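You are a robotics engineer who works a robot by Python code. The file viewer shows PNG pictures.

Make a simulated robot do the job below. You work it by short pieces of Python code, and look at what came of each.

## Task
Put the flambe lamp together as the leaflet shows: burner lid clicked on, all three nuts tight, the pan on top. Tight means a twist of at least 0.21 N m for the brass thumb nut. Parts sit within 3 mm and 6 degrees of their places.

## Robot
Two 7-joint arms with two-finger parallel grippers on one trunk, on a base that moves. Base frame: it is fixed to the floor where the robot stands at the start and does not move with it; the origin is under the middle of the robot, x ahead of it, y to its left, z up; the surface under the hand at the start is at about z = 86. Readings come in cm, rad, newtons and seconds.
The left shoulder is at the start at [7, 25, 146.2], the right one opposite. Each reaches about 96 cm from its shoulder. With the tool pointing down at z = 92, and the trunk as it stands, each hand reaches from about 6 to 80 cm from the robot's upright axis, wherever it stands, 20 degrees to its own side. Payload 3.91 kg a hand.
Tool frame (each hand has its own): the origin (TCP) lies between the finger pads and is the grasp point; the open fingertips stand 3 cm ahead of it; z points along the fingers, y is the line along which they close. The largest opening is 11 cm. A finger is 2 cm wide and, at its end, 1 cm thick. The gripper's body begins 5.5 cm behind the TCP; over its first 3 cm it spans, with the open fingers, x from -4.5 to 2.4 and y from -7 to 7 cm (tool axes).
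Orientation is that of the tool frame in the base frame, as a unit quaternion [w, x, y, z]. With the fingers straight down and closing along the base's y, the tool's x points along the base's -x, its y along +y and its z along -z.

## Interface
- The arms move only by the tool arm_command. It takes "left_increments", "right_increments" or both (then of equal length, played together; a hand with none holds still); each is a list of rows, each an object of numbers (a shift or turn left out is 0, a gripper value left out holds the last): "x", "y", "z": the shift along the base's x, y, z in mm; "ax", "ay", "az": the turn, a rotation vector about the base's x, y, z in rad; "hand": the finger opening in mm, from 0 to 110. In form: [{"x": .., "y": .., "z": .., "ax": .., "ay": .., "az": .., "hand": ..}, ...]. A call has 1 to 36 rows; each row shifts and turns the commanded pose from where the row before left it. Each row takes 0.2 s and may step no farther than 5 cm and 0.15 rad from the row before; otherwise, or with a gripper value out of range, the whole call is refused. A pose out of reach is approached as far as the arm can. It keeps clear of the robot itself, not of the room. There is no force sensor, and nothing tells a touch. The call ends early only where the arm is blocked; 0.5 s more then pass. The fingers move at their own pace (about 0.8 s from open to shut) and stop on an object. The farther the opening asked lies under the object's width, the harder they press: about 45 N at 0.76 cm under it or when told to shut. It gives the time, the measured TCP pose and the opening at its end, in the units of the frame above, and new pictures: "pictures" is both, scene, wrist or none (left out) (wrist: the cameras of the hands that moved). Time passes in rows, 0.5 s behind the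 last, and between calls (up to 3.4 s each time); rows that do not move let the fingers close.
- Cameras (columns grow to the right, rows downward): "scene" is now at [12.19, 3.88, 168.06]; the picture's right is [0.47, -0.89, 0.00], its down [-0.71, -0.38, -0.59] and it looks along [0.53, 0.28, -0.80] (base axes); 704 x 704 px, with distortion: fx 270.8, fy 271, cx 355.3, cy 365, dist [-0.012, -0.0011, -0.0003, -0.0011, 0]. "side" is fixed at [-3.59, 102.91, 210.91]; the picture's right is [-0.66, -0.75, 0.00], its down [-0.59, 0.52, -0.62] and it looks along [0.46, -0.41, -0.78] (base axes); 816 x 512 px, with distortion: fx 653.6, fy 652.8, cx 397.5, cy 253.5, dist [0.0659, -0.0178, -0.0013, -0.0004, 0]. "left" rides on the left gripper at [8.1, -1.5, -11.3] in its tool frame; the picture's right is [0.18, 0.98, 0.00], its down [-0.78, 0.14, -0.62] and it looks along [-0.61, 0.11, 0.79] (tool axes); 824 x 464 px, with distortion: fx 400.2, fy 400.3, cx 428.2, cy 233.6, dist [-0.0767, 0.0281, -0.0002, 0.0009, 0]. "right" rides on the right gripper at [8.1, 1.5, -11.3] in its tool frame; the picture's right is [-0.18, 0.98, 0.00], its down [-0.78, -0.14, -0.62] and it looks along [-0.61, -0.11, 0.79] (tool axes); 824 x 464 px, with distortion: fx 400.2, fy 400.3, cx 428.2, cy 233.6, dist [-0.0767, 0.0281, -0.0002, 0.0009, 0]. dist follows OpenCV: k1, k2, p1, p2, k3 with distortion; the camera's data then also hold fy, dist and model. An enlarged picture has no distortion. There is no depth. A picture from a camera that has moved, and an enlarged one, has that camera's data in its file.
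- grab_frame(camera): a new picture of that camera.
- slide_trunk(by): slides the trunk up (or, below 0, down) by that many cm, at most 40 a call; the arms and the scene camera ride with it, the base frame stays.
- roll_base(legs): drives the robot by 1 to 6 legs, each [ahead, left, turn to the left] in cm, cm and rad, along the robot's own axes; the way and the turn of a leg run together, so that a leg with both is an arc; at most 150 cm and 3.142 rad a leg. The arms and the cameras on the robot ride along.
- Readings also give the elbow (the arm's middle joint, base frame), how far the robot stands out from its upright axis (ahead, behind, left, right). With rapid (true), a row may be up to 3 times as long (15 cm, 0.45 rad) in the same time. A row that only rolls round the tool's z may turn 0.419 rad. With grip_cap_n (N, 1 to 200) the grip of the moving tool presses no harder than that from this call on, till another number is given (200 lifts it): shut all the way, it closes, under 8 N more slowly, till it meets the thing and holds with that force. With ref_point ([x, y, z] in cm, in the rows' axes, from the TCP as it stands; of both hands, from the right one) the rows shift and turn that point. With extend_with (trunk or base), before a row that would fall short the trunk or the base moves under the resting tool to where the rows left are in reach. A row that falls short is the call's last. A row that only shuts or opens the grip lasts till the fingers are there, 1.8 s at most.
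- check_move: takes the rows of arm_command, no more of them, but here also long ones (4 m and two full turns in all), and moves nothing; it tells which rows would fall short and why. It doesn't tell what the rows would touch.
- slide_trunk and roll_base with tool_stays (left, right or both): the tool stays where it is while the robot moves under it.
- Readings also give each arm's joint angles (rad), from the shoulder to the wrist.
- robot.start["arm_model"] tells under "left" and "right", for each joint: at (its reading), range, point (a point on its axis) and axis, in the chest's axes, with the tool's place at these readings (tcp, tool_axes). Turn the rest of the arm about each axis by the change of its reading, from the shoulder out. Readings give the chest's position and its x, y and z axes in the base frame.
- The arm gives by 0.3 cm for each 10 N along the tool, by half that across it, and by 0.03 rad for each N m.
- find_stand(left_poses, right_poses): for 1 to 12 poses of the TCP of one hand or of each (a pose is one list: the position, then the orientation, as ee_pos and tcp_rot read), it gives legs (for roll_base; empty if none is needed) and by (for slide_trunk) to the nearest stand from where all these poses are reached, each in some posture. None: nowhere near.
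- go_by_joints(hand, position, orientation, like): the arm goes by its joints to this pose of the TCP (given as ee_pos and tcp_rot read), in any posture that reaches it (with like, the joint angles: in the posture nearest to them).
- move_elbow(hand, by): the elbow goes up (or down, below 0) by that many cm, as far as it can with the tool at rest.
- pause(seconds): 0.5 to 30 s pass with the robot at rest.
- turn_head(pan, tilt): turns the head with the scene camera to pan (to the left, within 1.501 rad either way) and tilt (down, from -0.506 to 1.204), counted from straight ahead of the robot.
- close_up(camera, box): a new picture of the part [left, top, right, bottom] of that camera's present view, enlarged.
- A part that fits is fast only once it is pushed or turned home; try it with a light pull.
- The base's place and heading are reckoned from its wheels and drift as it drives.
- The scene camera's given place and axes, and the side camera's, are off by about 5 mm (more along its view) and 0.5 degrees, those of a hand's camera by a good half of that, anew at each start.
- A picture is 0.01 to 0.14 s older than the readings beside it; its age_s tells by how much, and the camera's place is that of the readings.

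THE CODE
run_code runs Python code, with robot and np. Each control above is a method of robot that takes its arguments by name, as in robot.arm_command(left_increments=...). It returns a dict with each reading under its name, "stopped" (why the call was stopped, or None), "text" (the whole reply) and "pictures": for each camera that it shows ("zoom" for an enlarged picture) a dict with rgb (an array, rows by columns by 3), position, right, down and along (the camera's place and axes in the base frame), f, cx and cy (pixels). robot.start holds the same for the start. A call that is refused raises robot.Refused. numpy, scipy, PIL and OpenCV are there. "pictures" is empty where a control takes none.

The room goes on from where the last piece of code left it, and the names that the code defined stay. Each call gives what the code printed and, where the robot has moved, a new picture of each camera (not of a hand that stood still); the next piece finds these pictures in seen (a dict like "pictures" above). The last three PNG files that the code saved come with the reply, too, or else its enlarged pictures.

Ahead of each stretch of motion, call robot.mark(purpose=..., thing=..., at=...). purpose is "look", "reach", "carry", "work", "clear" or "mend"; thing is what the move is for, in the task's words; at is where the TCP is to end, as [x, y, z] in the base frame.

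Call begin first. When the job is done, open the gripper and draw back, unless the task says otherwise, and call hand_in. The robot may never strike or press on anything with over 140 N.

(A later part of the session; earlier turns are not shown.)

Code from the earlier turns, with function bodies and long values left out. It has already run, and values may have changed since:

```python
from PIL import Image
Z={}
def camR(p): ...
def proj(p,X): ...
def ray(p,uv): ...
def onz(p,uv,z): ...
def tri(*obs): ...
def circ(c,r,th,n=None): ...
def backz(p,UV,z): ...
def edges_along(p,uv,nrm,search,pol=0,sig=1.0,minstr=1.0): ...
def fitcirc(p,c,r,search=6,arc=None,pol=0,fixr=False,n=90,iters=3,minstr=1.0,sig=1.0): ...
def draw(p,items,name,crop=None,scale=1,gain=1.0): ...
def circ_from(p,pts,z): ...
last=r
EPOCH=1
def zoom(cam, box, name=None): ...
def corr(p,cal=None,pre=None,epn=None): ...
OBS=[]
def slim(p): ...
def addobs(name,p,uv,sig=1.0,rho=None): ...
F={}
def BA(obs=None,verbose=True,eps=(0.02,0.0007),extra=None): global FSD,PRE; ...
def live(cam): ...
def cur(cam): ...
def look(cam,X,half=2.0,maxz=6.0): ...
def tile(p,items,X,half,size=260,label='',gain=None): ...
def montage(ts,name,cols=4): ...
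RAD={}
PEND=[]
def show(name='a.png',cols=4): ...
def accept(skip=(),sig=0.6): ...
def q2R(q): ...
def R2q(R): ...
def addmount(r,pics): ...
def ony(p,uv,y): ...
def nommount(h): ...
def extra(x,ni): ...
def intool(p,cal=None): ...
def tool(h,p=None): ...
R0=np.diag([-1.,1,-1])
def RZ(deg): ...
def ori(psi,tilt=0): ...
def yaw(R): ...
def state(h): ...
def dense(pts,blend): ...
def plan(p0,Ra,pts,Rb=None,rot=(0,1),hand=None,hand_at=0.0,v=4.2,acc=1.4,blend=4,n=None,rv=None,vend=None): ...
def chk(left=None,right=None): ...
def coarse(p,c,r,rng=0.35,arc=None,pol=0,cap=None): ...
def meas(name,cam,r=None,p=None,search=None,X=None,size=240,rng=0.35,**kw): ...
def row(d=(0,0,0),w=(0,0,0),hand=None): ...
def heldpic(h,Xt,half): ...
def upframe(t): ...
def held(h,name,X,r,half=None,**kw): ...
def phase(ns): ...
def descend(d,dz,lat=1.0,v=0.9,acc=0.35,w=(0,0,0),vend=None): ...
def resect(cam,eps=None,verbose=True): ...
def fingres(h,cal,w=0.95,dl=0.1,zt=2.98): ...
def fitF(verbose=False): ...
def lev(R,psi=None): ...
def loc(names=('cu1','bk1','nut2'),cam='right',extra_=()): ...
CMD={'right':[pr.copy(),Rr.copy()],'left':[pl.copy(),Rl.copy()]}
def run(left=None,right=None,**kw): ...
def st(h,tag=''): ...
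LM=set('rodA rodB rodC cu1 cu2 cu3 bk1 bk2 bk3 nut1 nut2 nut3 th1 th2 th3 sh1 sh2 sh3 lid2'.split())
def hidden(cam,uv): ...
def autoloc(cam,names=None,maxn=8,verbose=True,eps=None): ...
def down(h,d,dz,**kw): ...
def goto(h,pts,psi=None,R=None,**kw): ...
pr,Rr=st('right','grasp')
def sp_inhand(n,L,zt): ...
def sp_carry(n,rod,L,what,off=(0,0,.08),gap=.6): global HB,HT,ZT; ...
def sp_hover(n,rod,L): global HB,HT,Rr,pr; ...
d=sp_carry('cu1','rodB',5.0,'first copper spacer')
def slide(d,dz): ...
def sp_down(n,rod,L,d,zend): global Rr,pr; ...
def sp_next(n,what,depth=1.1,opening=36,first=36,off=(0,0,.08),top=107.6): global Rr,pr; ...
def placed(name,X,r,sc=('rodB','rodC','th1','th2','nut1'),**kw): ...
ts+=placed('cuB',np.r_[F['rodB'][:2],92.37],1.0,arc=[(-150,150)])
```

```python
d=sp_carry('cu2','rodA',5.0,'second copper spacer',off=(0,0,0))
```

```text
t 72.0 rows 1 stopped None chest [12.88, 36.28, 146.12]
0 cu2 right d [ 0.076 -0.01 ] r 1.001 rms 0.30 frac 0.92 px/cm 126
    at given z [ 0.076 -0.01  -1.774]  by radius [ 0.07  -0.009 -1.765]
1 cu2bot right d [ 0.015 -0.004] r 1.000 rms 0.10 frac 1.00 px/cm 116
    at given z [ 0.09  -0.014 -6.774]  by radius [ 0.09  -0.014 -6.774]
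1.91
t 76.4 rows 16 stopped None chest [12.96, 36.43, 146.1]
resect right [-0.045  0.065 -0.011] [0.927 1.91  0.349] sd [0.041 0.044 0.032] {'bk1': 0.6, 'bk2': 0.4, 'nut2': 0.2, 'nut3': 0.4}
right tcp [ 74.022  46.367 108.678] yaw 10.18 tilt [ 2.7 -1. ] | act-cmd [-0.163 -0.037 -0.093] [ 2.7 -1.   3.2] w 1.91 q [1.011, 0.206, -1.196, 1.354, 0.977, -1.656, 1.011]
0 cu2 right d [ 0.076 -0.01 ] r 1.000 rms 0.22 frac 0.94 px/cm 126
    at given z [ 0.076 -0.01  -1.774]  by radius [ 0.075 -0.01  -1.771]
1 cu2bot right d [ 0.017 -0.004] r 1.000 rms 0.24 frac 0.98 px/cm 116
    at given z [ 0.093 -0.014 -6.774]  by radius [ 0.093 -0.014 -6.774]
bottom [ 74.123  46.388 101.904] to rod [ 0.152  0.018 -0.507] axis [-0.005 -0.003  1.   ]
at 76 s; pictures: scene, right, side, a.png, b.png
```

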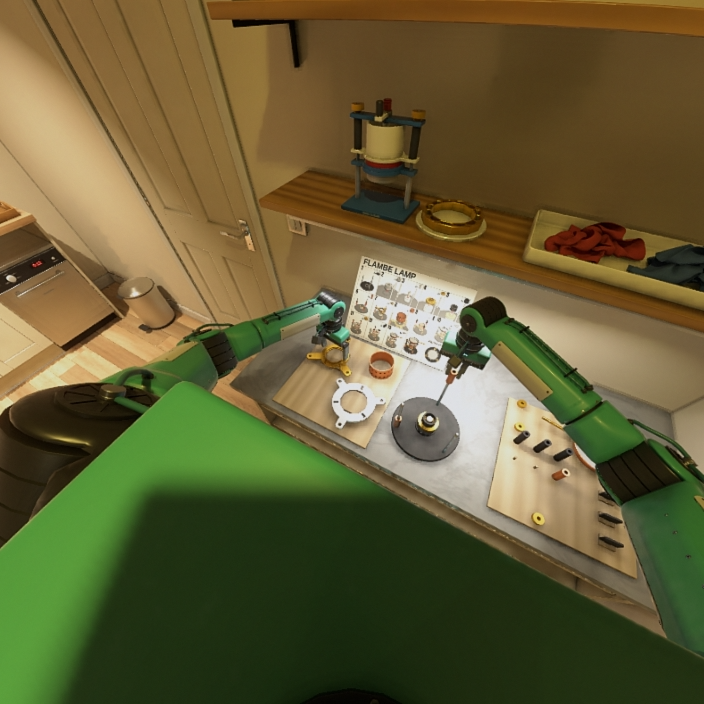

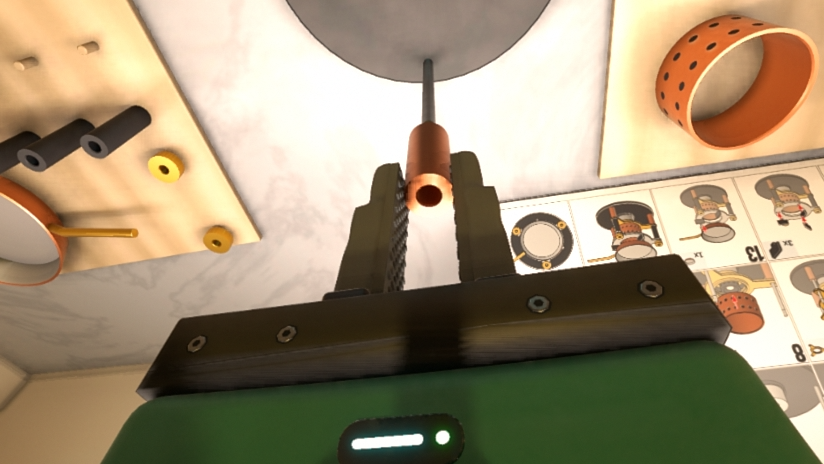

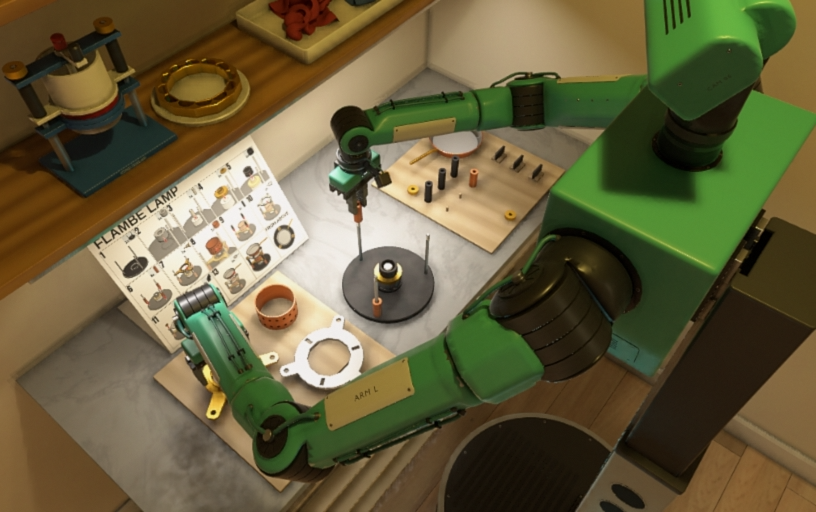

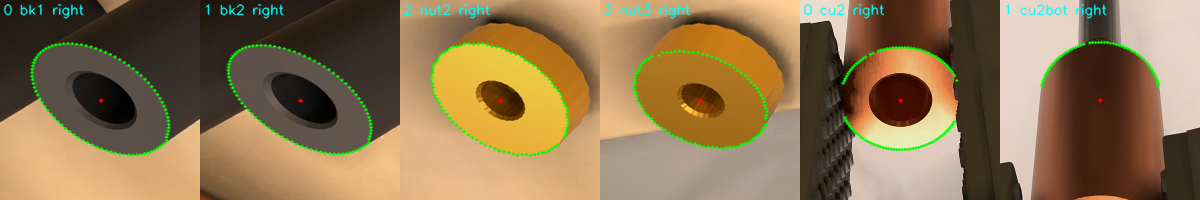

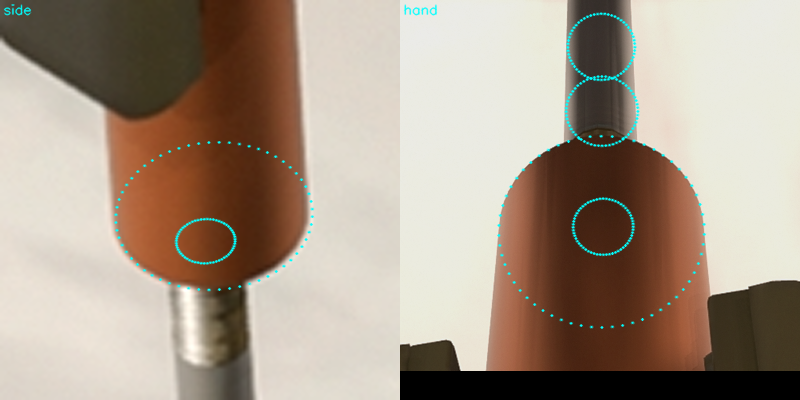

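```python
for nm,box in[('a.png',[715,165,824,262]),('b.png',[575,175,745,270]),('c.png',[480,195,618,275])]:
    p=zoom('right',box); Z['leaf_'+nm[0]]=p
    Image.fromarray(p['rgb'][::-1,::-1]).resize((1236,690),Image.BICUBIC).save(nm)
```

```text
at 76 s; pictures: a.png, b.png, c.png
```

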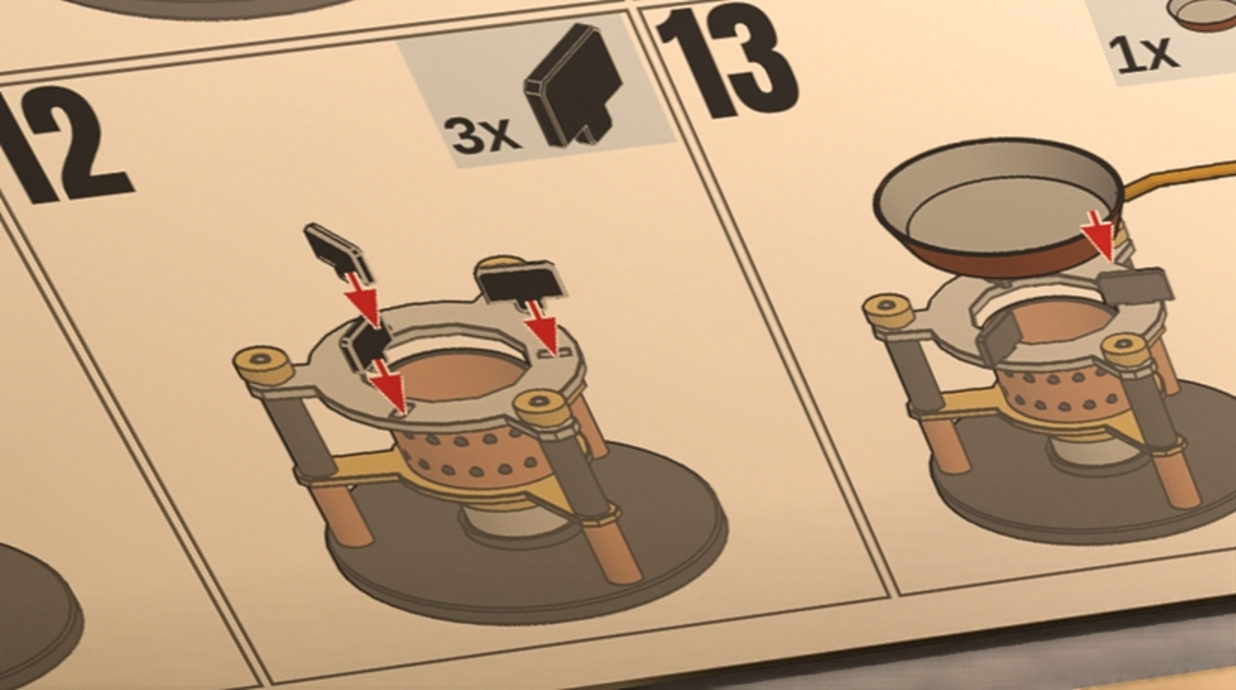

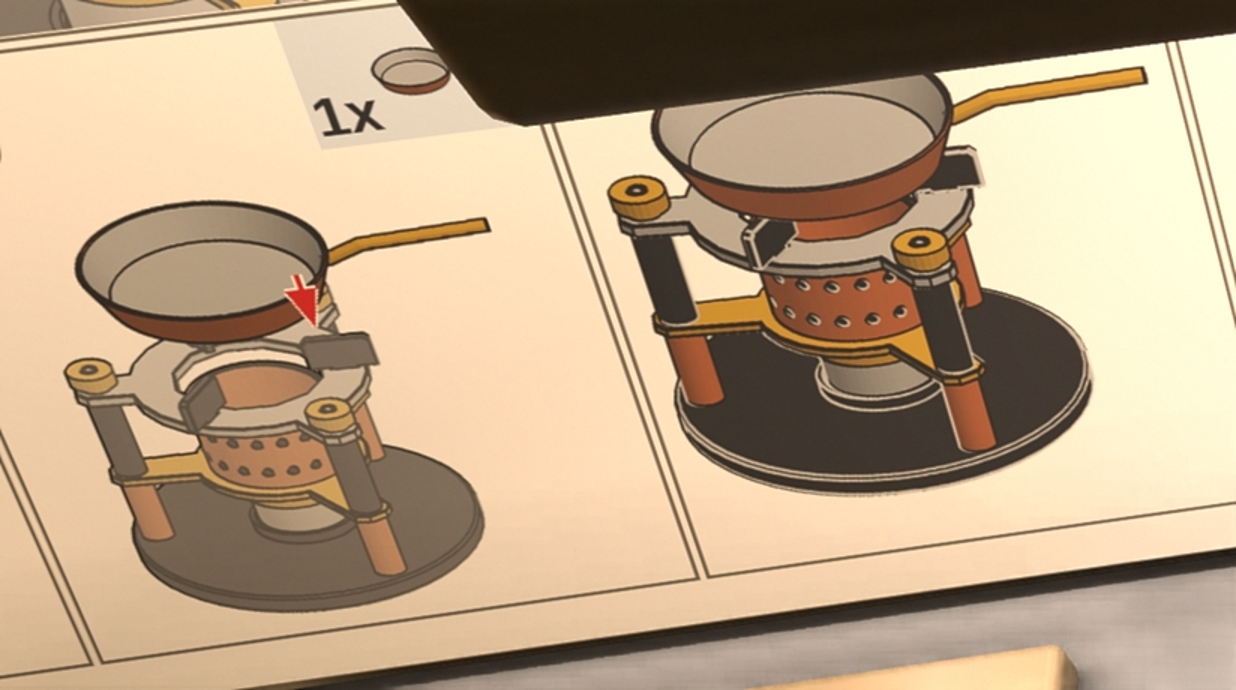

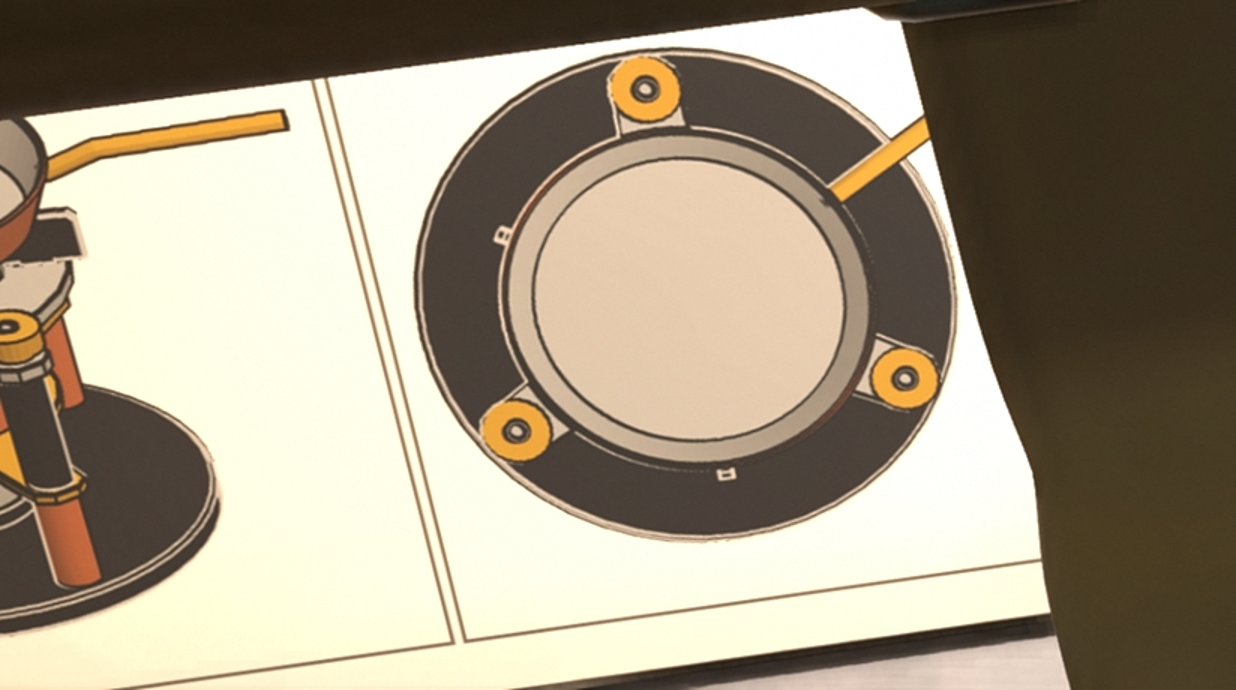

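```python
sp_down('cu2','rodA',5.0,d*[.8,.5,1],96.3)
```

```text
t 79.7 rows 15 stopped None chest [13.01, 36.48, 146.17]
resect right [ 0.05  -0.091  0.052] [-1.117 -1.176 -0.98 ] sd [0.057 0.043 0.059] {'nut2': 0.2}
right tcp [74.138 46.349 96.353] yaw 10.17 tilt [ 4.3 -1. ] | act-cmd [-0.168 -0.065 -0.04 ] [ 4.3 -1.   2.9] w 1.91 q [0.895, 0.145, -1.26, 1.119, 0.888, -1.429, 0.913]
0 cu2 right d [ 0.003 -0.   ] r 1.000 rms 0.25 frac 0.90 px/cm 124
    at given z [ 0.079 -0.01  -1.774]  by radius [ 0.079 -0.01  -1.774]
spacer top [74.22  46.36  94.579] rod [ 74.276  46.406 101.397]
at 80 s; pictures: scene, right, side, a.png
```

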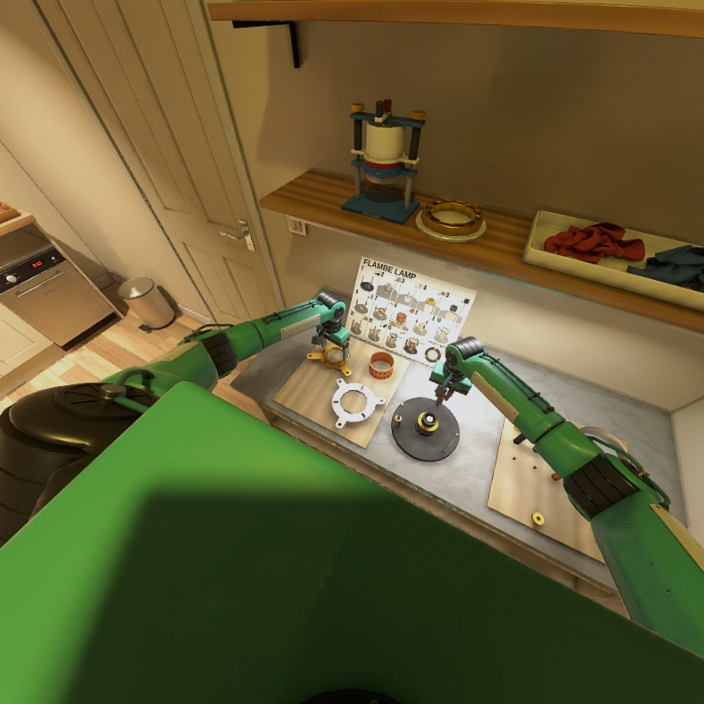

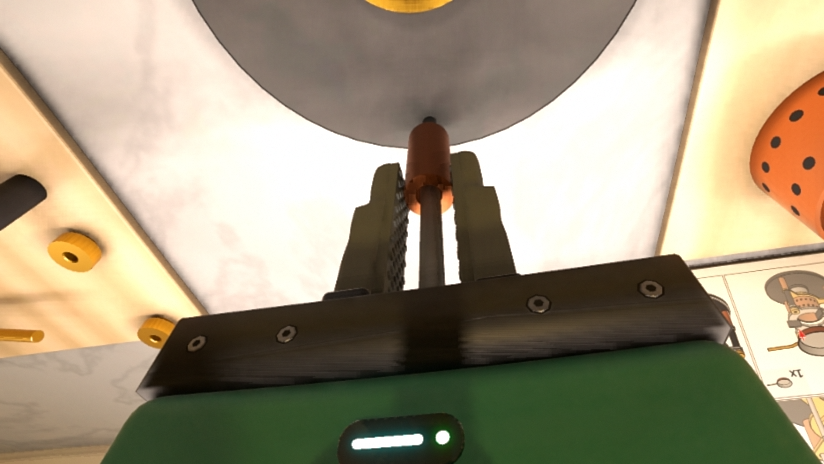

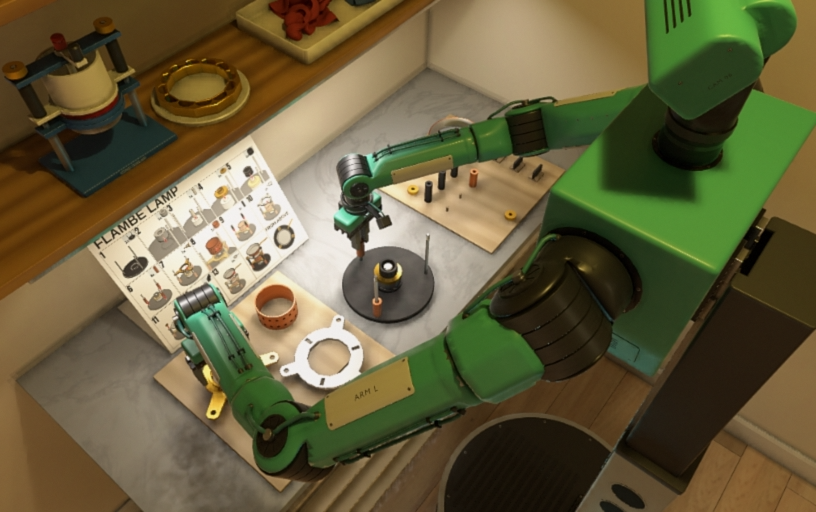

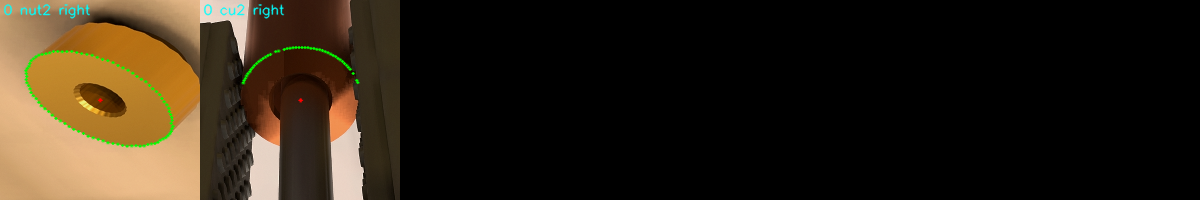

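```python
F['cuB']=np.array([59.888,53.324,92.24]); RAD['cuB']=1.0
ts=sp_next('cu3','third copper spacer',depth=1.0,off=(0,0,0))
ts+=placed('cuA',np.r_[F['rodA'][:2],92.24],1.0,arc=[(-150,150)])
montage(ts,'c.png',6)
e=R0@Rr.T@(F['cu3']-pr); assert np.abs(e[:2]).max()<.22
d=sp_carry('cu3','rodC',5.0,'third copper spacer',off=(-.05,0,0))
```

```text
t 84.9 rows 19 stopped None chest [12.92, 36.33, 146.01]
resect right [-0.102 -0.027 -0.003] [-0.201  0.74   0.079] sd [0.024 0.025 0.07 ] {'cu3': 0.2}
right tcp [74.478  8.227 93.823] yaw 9.99 tilt [3.1 0.4] | act-cmd [-0.068 -0.028  0.085] [ 3.1  0.4 -0.2] w 3.6 q [0.688, 0.871, -1.124, 1.449, 1.063, -1.243, 0.531]
in hand [ 0.072  0.009 -2.085]
0 cuA side d [-0.01  -0.034] r 0.996 rms 0.25 frac 0.95 px/cm 26
1 cuA scene d [-0.016 -0.049] r 0.995 rms 0.21 frac 0.93 px/cm 18
cuA (array([74.281, 46.36 , 92.212]), [0.0, 0.0])
t 86.3 rows 1 stopped None chest [12.93, 36.33, 146.01]
0 cu3 right d [ 0.142 -0.021] r 1.004 rms 0.24 frac 0.95 px/cm 125
    at given z [ 0.142 -0.021 -2.085]  by radius [ 0.112 -0.015 -2.037]
1 cu3bot right d [-0.024  0.018] r 1.000 rms 0.15 frac 1.00 px/cm 115
    at given z [ 0.118 -0.003 -7.085]  by radius [ 0.118 -0.003 -7.085]
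1.93
t 90.0 rows 16 stopped None chest [12.93, 36.46, 146.16]
resect right [ 0.037 -0.008  0.046] [-1.119  1.743 -1.777] sd [0.021 0.015 0.008] {'rodB': 1.0, 'collar2': 0.7, 'th1': 1.0, 'bk1': 0.3, 'nut1': 0.7, 'bk2': 0.1, 'nut2': 0.2, 'bk3': 0.4}
right tcp [ 60.982  37.458 109.122] yaw 10.05 tilt [-0.2 -3.9] | act-cmd [-0.055  0.021  0.039] [-0.2 -3.9  0.9] w 1.93 q [0.859, 0.478, -1.22, 1.916, 0.965, -1.745, 1.267]
0 cu3 right d [ 0.139 -0.022] r 1.003 rms 0.24 frac 0.97 px/cm 125
    at given z [ 0.139 -0.022 -2.085]  by radius [ 0.116 -0.017 -2.047]
1 cu3bot right d [-0.022  0.018] r 1.000 rms 0.13 frac 1.00 px/cm 115
    at given z [ 0.118 -0.004 -7.085]  by radius [ 0.118 -0.004 -7.085]
bottom [ 61.126  37.473 102.038] to rod [-0.023 -0.018 -0.64 ] axis [ 0.001 -0.003  1.   ]
at 90 s; pictures: scene, right, side, c.png, a.png, b.png
```

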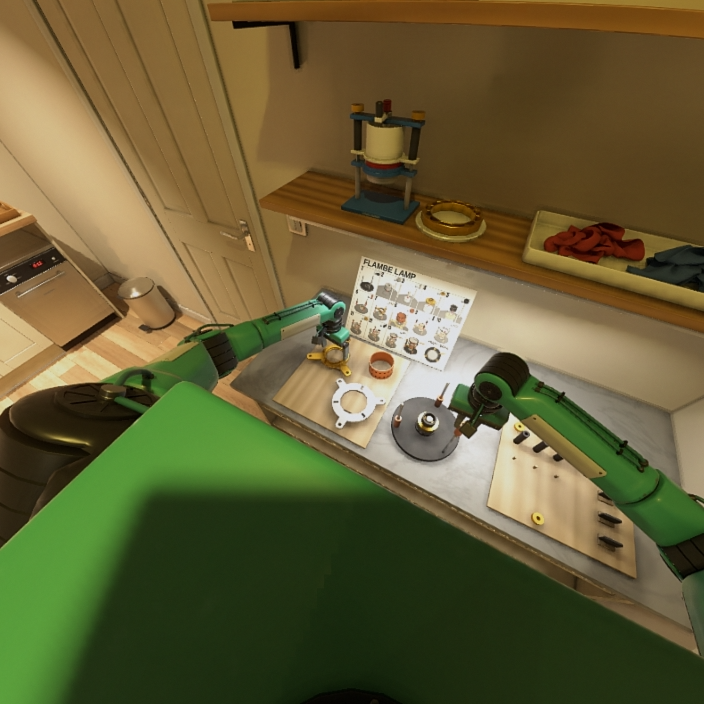

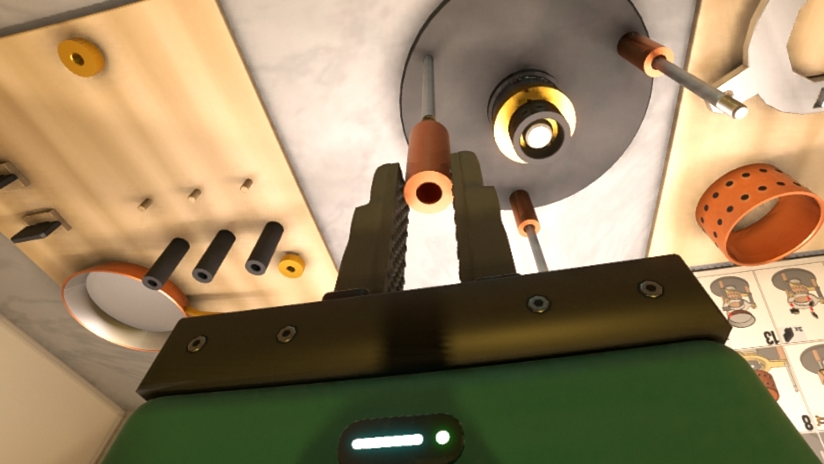

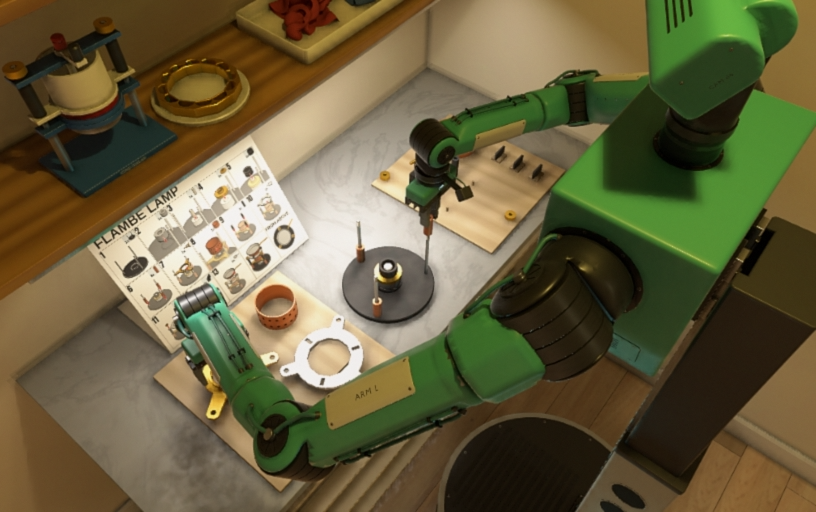

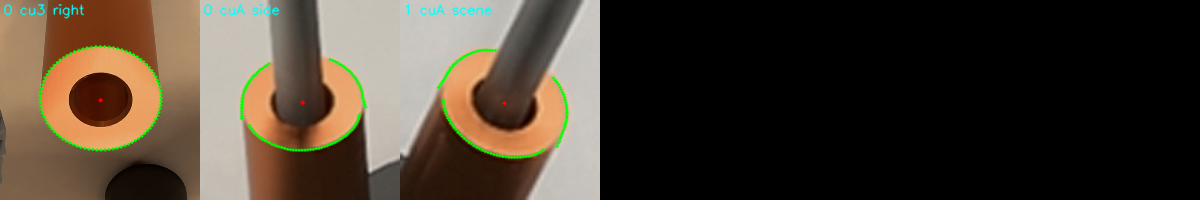

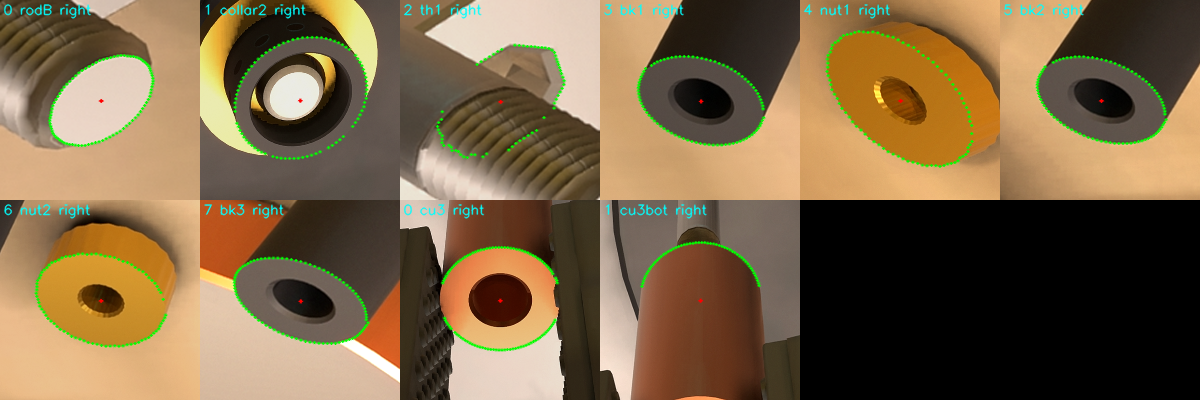

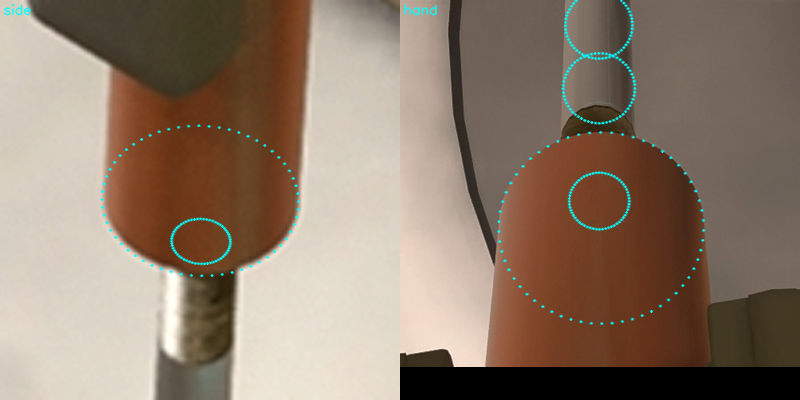

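```python
OBS[:]=[o for o in OBS if not(o['name']=='th1' and o['p']['ep']==EPOCH)]
sp_down('cu3','rodC',5.0,d*[0,0,1],96.3)
ts=autoloc('left'); pl,Rl=st('left','wait')
SC=(F['sh1']+F['sh2']+F['sh3'])/3; print(SC,R0@Rl.T@(SC-pl))
for z in(.4,.6):
    meas('lip_out','left',r=4.0,X=SC+[0,0,z],rng=0,search=5,p=corr(Z['s_spider']) if False else None,size=400,arc=[(-60,60)])
a=meas('lip','side',r=4.0,X=SC+[0,0,.5],p=Z['s_spider'],size=400,arc=[(-80,80)],pol=-1,rng=.2)
b=meas('lip','scene',r=4.0,X=SC+[0,0,.5],p=Z['h1_L'],size=400,arc=[(-80,80)],pol=-1,rng=.2)
print(tri((a['p'],a['uv']),(b['p'],b['uv'])))
show('b.png',2); PEND.clear()
```

```text
t 94.1 rows 16 stopped None chest [12.92, 36.39, 146.13]
resect right [ 0.032  0.036 -0.009] [0.573 0.014 0.588] sd [0.045 0.045 0.058] {'bk2': 0.3, 'bk3': 0.2}
right tcp [60.922 37.444 96.267] yaw 10.12 tilt [ 0.8 -5.7] | act-cmd [-0.114  0.007  0.007] [ 0.8 -5.7  2.2] w 1.93 q [0.733, 0.454, -1.321, 1.707, 0.81, -1.51, 1.176]
0 cu3 right d [-0.006  0.003] r 1.000 rms 0.33 frac 0.83 px/cm 124
    at given z [ 0.133 -0.018 -2.085]  by radius [ 0.133 -0.018 -2.085]
spacer top [61.068 37.451 94.184] rod [ 61.103  37.455 101.398]
resect left [ 0.    -0.029  0.065] [ 0.031  0.345 -0.676] sd [0.028 0.022 0.014] {'sh2': 0.2, 'sh3': 0.2}
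left tcp [68.636 86.382 93.745] yaw -0.30 tilt [-1.8 -3.1] | act-cmd [ 0.034 -0.031 -0.002] [-0.4 -2.1 -1.3] w 9.23 q [0.709, 0.675, -0.902, 1.138, 0.97, -1.34, 0.127]
[68.532 86.337 88.92 ] [-0.119 -0.038 -4.825]
0 lip_out left d [0.098 0.01 ] r 4.071 rms 0.42 frac 0.89 px/cm 36
1 lip_out left d [-0.022 -0.011] r 4.004 rms 0.41 frac 0.91 px/cm 36
2 lip side d [ 0.035 -0.005] r 4.012 rms 0.16 frac 1.00 px/cm 26
3 lip scene d [-0.006  0.012] r 3.966 rms 0.11 frac 1.00 px/cm 13
(array([68.528, 86.336, 89.452]), [0.02, 0.02])
at 94 s; pictures: scene, right, side, a.png, b.png
```

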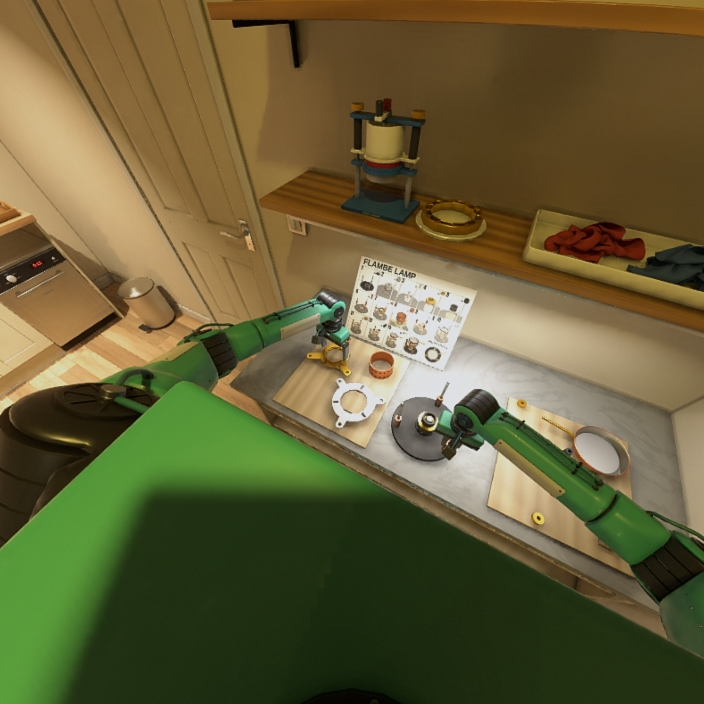

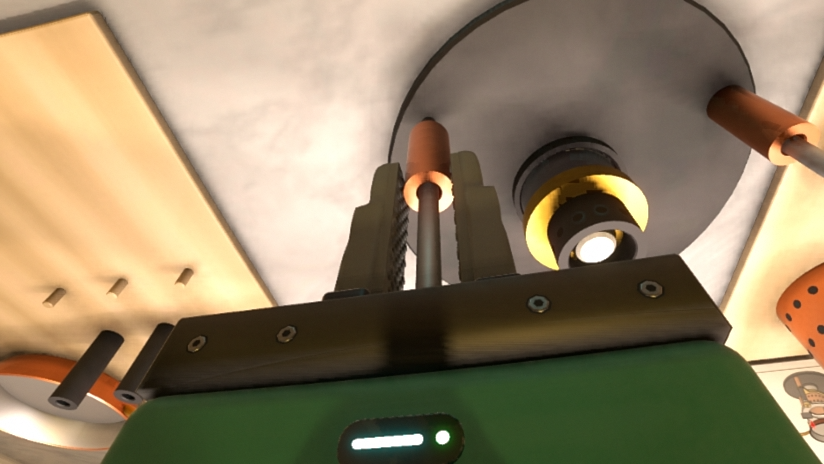

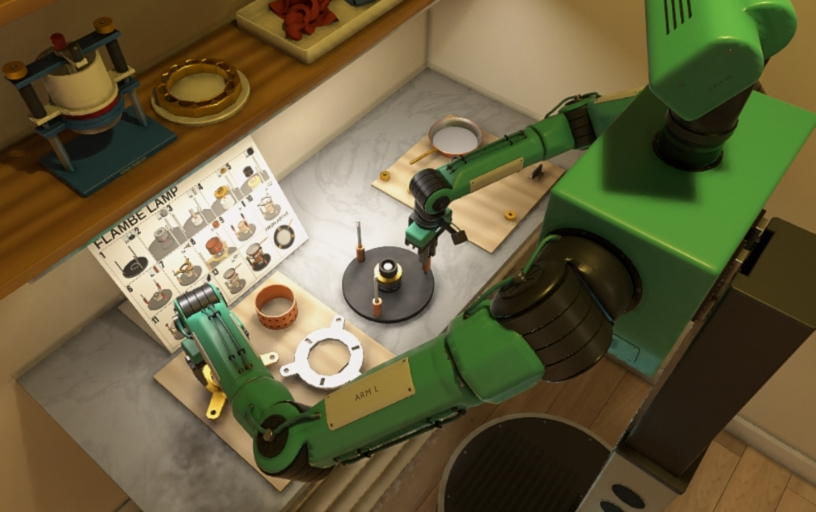

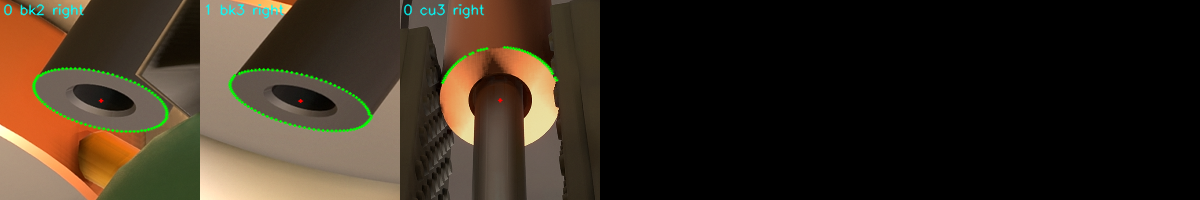

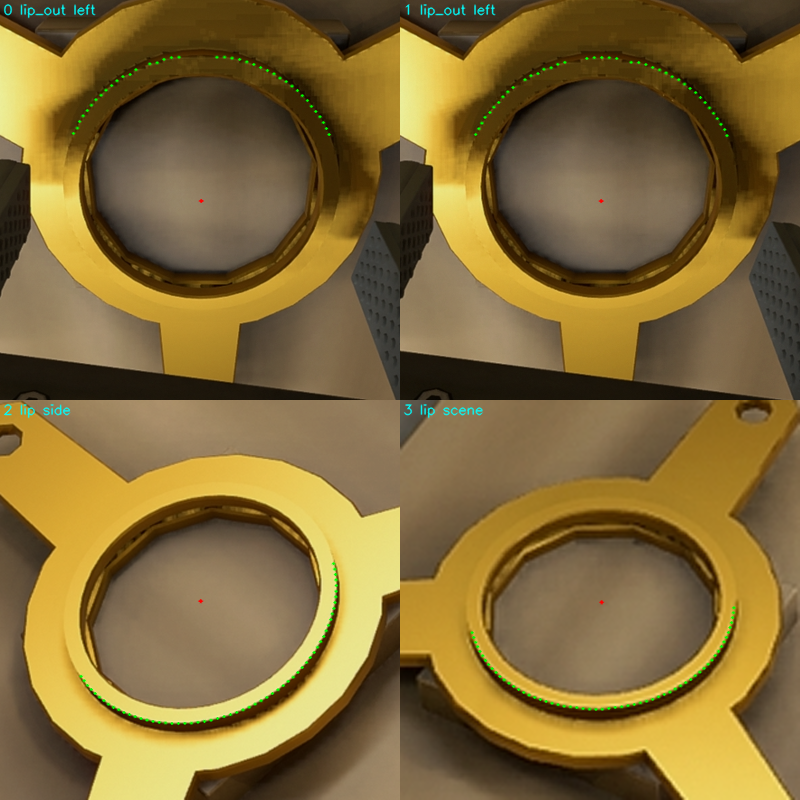

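```python
K=F['bk1']; g=np.array([K[0],K[1],K[2]-1.8+3]); p0=CMD['right'][0]
rr=[{'hand':36.}]+goto('right',[[p0[0],p0[1],107.6],[g[0]-3,g[1]+3,106],[g[0],g[1],g[2]+5],g],10,blend=[2.6,6,3],vend=(2,1.2))
dl=SC-pl
rl=[row()]*(len(rr)-6)+descend(dl,pl[2]-3-SC[2]+.03,lat=.6,v=.5,acc=.22)
robot.mark(purpose="reach",thing="brass spider (left hand); the right lets go of the spacer and goes to a black spacer",at=[SC[0],SC[1],SC[2]+3])
run(rl,rr)
ts=autoloc('left'); pl,Rl=st('left','grasp'); print(R0@Rl.T@(SC-pl))
ts+=autoloc('right'); pr,Rr=st('right','grasp bk1')
ts+=placed('cuC',np.r_[F['rodC'][:2],92.24],1.0,arc=[(-150,150)])
montage(ts,'a.png',6)
```

```text
t 98.1 rows 15 stopped None chest [12.92, 36.33, 146.12]
resect left [ 0.011 -0.024  0.078] [ 0.082 -0.034 -0.123] sd [0.027 0.02  0.012] {'sh2': 0.1, 'sh3': 0.1}
left tcp [68.669 86.243 91.996] yaw -0.29 tilt [ 1.4 -3.5] | act-cmd [ 0.17  -0.125  0.104] [ 2.8 -2.5 -1. ] w 9.22 q [0.7, 0.649, -0.908, 1.084, 0.96, -1.306, 0.106]
[-0.148  0.088 -3.076]
resect right [0.016 0.046 0.09 ] [ 0.254 -0.593 -0.325] sd [0.021 0.023 0.024] {'bk1': 0.2, 'bk2': 0.2, 'bk3': 0.3}
right tcp [78.232 20.698 94.151] yaw 10.12 tilt [ 0.8 -3.9] | act-cmd [-0.068 -0.082  0.024] [ 0.8 -3.9  2.1] w 3.57 q [0.81, 0.614, -1.187, 1.304, 1.002, -1.319, 0.639]
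0 cuC side d [ 0.033 -0.042] r 1.000 rms 0.20 frac 0.97 px/cm 26
1 cuC scene d [ 0.031 -0.049] r 1.005 rms 0.06 frac 1.00 px/cm 19
cuC (array([61.143, 37.405, 92.224]), [0.0, 0.0])
at 98 s; pictures: scene, right, left, side, a.png
```

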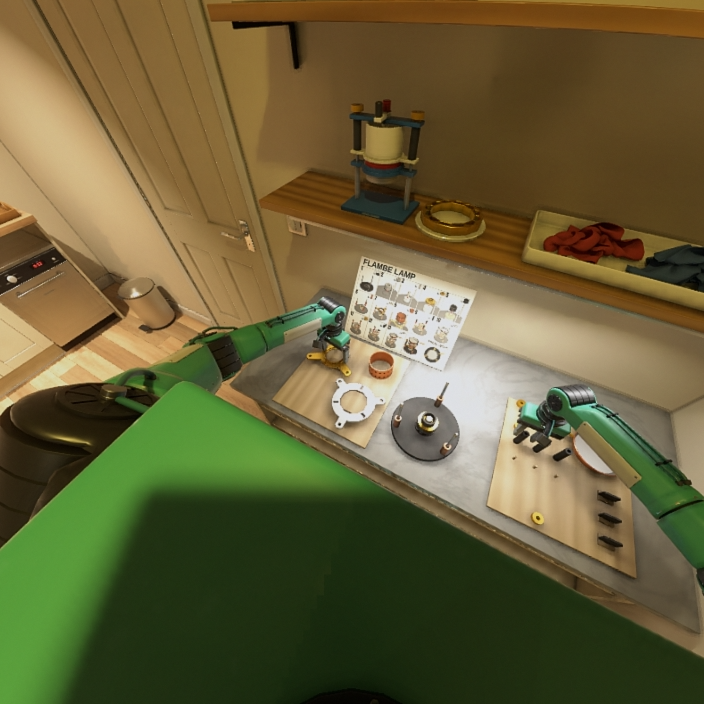

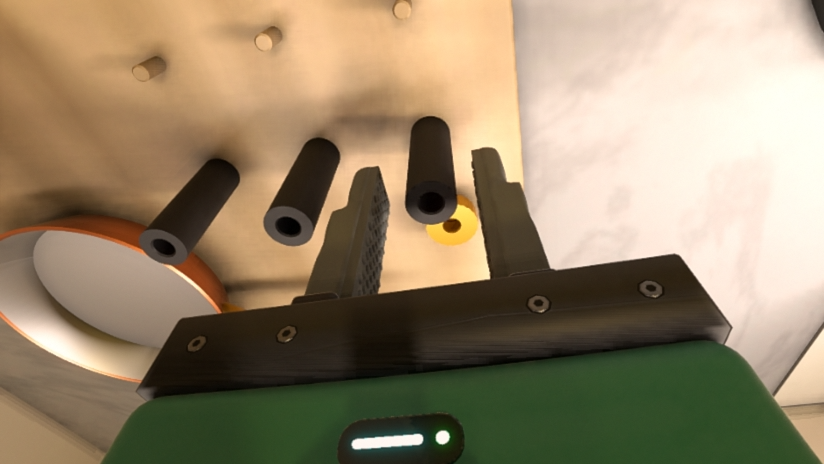

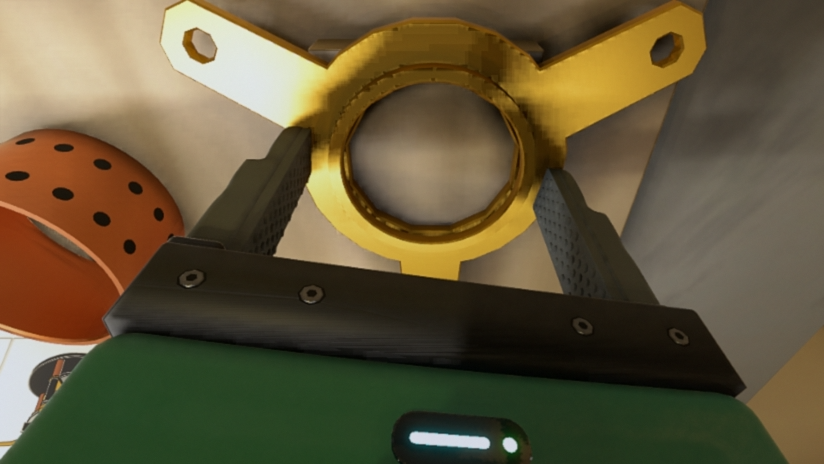

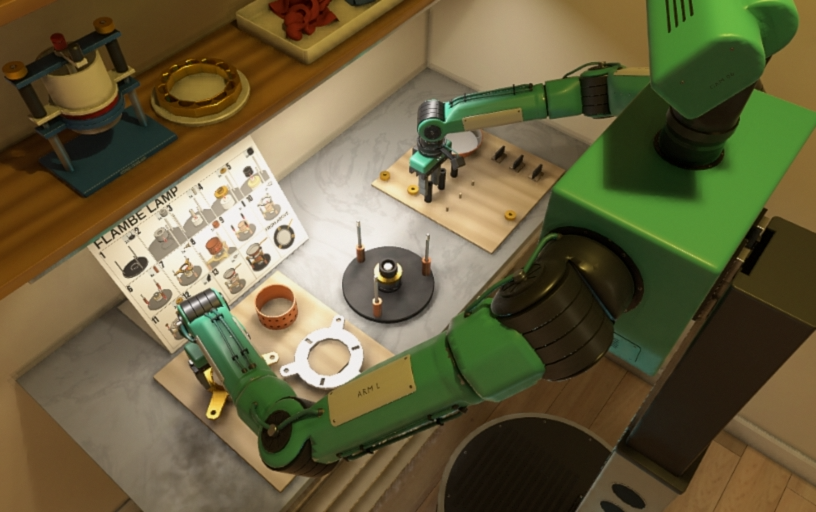

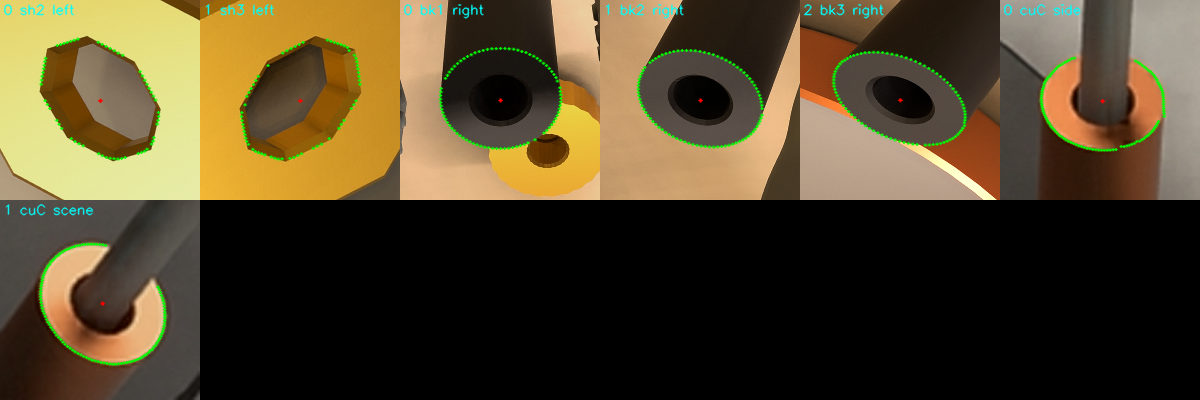

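```python
F['cuA']=np.array([74.281,46.36,92.22]); F['cuC']=np.array([61.143,37.405,92.224]); RAD['cuA']=RAD['cuC']=1.0
robot.mark(purpose="reach",thing="brass spider",at=[SC[0],SC[1],SC[2]+3])
run(left=[row([-.04,.04,-.1]),{'hand':0}],grip_cap_n=200)
pl,Rl=st('left','closed')
def plate_inhand(h,guess,z=None):
    fs=[held(h,'hole',X,.567,pol=1,size=200) for X in guess]; ts=[t for _,_,t in PEND]; PEND.clear()
    a,b=[f['c'] for f in fs]; o=fs[0]['p']['position']; k=9.2*3**.5/np.linalg.norm(a-b); a,b=o+(a-o)*k,o+(b-o)*k
    print('holes in hand',a,b); return a,b,ts
g0=[R0@Rl.T@(F[n]-pl) for n in('sh2','sh3')]
ha,hb,ts=plate_inhand('left',g0); montage(ts,'a.png',4)
```

```text
t 99.2 rows 2 stopped None chest [12.91, 36.33, 146.12]
left tcp [68.571 86.442 91.979] yaw -0.34 tilt [ 0.7 -3.3] | act-cmd [0.113 0.033 0.187] [ 2.2 -2.3 -2. ] w 7.93 q [0.696, 0.653, -0.906, 1.089, 0.96, -1.304, 0.106]
0 hole left d [-0.043  0.116] r 0.566 rms 0.76 frac 0.69 px/cm 130
    at given z [-3.273 -8.627 -3.041]  by radius [-3.265 -8.64  -3.068]
1 hole left d [-0.033  0.104] r 0.566 rms 0.71 frac 0.67 px/cm 129
    at given z [-5.966  7.07  -3.046]  by radius [-5.962  7.09  -3.08 ]
holes in hand [-3.271 -8.631 -3.049] [-5.965  7.075 -3.053]
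at 99 s; pictures: scene, left, side, a.png
```

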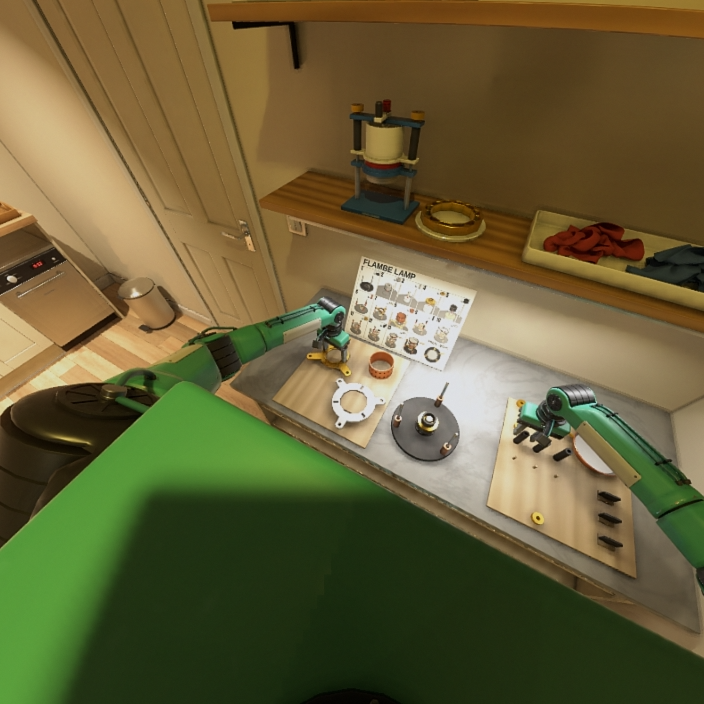

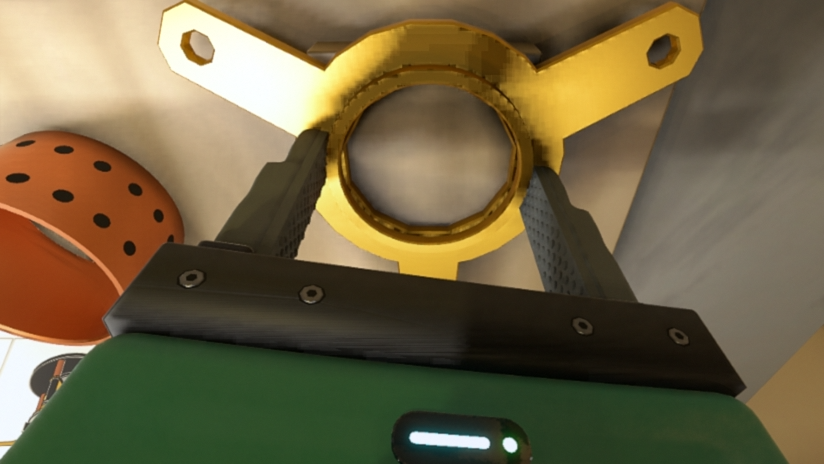

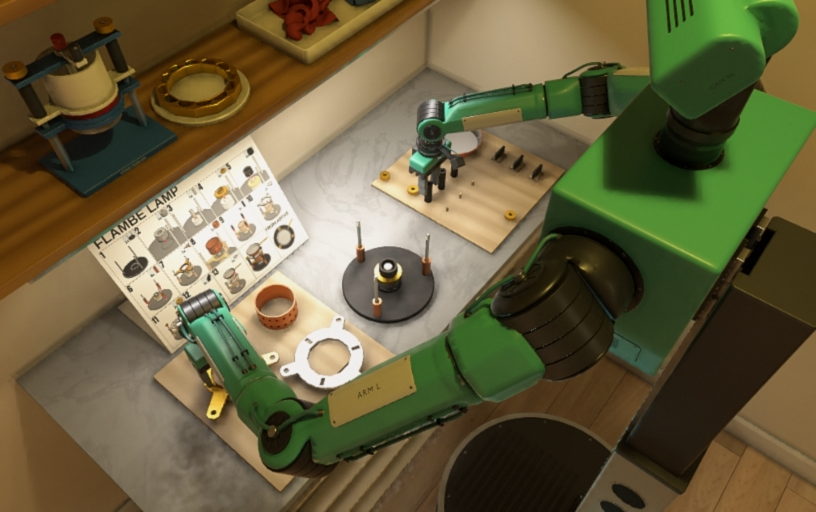

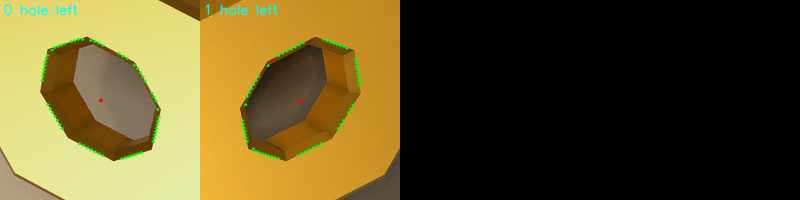

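```python
def third(a,b):
    m=(a+b)/2; t=(b-a)/np.linalg.norm(b-a); n=np.cross(t,[0,0,1.]); n/=np.linalg.norm(n)
    if n@(-m*[1,1,0])<0: n=-n
    return m+13.8*n
def fit2d(Hs,Ws):
    Hs=np.array(Hs)[:,:2]; Ws=np.array(Ws)[:,:2]; a=Hs-Hs.mean(0); b=Ws-Ws.mean(0)
    th=np.arctan2((a[:,0]*b[:,1]-a[:,1]*b[:,0]).sum(),(a*b).sum()); return np.degrees(th),Ws.mean(0)-RZ(np.degrees(th))[:2,:2]@Hs.mean(0)
RODS=lambda:[F['rodC'],F['rodB'],F['rodA']]
HH=[ha,hb,third(ha,hb)]; psi,xy=fit2d(HH,RODS()); print(np.mean(HH,0),psi,xy)
g=np.r_[xy,101.4+.7+.8+3.05]; gc=g-[.1,0,0]; p0=CMD['left'][0]
rl=goto('left',[[p0[0],p0[1],108],[gc[0],gc[1],108],gc],psi,rot=(.25,.8),blend=[9,2.0],vend=(1.5,.9),v=3.6,acc=1.0)
chk(rl)
robot.mark(purpose="carry",thing="brass spider onto the rods",at=[g[0],g[1],96.1])
run(rl); LM-= {'sh1','sh2','sh3'}; LM|={'cuA','cuB','cuC'}
ts=autoloc('left'); pl,Rl=st('left','hover')
ha,hb,t2=plate_inhand('left',[ha,hb]); HH=[ha,hb,third(ha,hb)]
for h_,r_ in zip(HH,RODS()): print(r_-(pl+Rl@R0@h_))
montage(ts+t2,'a.png',5)
```

```text
[-0.084 -0.    -3.051] -5.526780766202452 [65.186 45.727]
20 every row is in reach
t 104.3 rows 20 stopped None chest [13.01, 36.29, 146.08]
resect left [0.013 0.069 0.062] [ 0.602 -0.068 -0.127] sd [0.034 0.038 0.043] {'collar2': 0.5, 'cuA': 0.3}
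left tcp [ 65.053  45.618 105.872] yaw -5.53 tilt [1.  0.4] | act-cmd [-0.033 -0.109 -0.078] [ 1.   0.4 -0.1] w 7.93 q [0.789, 0.23, -1.105, 1.616, 0.801, -1.777, 0.845]
0 hole left d [0.001 0.001] r 0.566 rms 0.73 frac 0.73 px/cm 129
    at given z [-3.27  -8.63  -3.049]  by radius [-3.263 -8.642 -3.073]
1 hole left d [ 0.002 -0.017] r 0.567 rms 0.78 frac 0.72 px/cm 130
    at given z [-5.963  7.058 -3.053]  by radius [-5.963  7.058 -3.053]
holes in hand [-3.265 -8.638 -3.065] [-5.961  7.067 -3.069]
[ 0.134  0.116 -1.402]
[ 0.127  0.114 -1.415]
[ 0.129  0.11  -1.405]
at 104 s; pictures: scene, left, side, a.png
```

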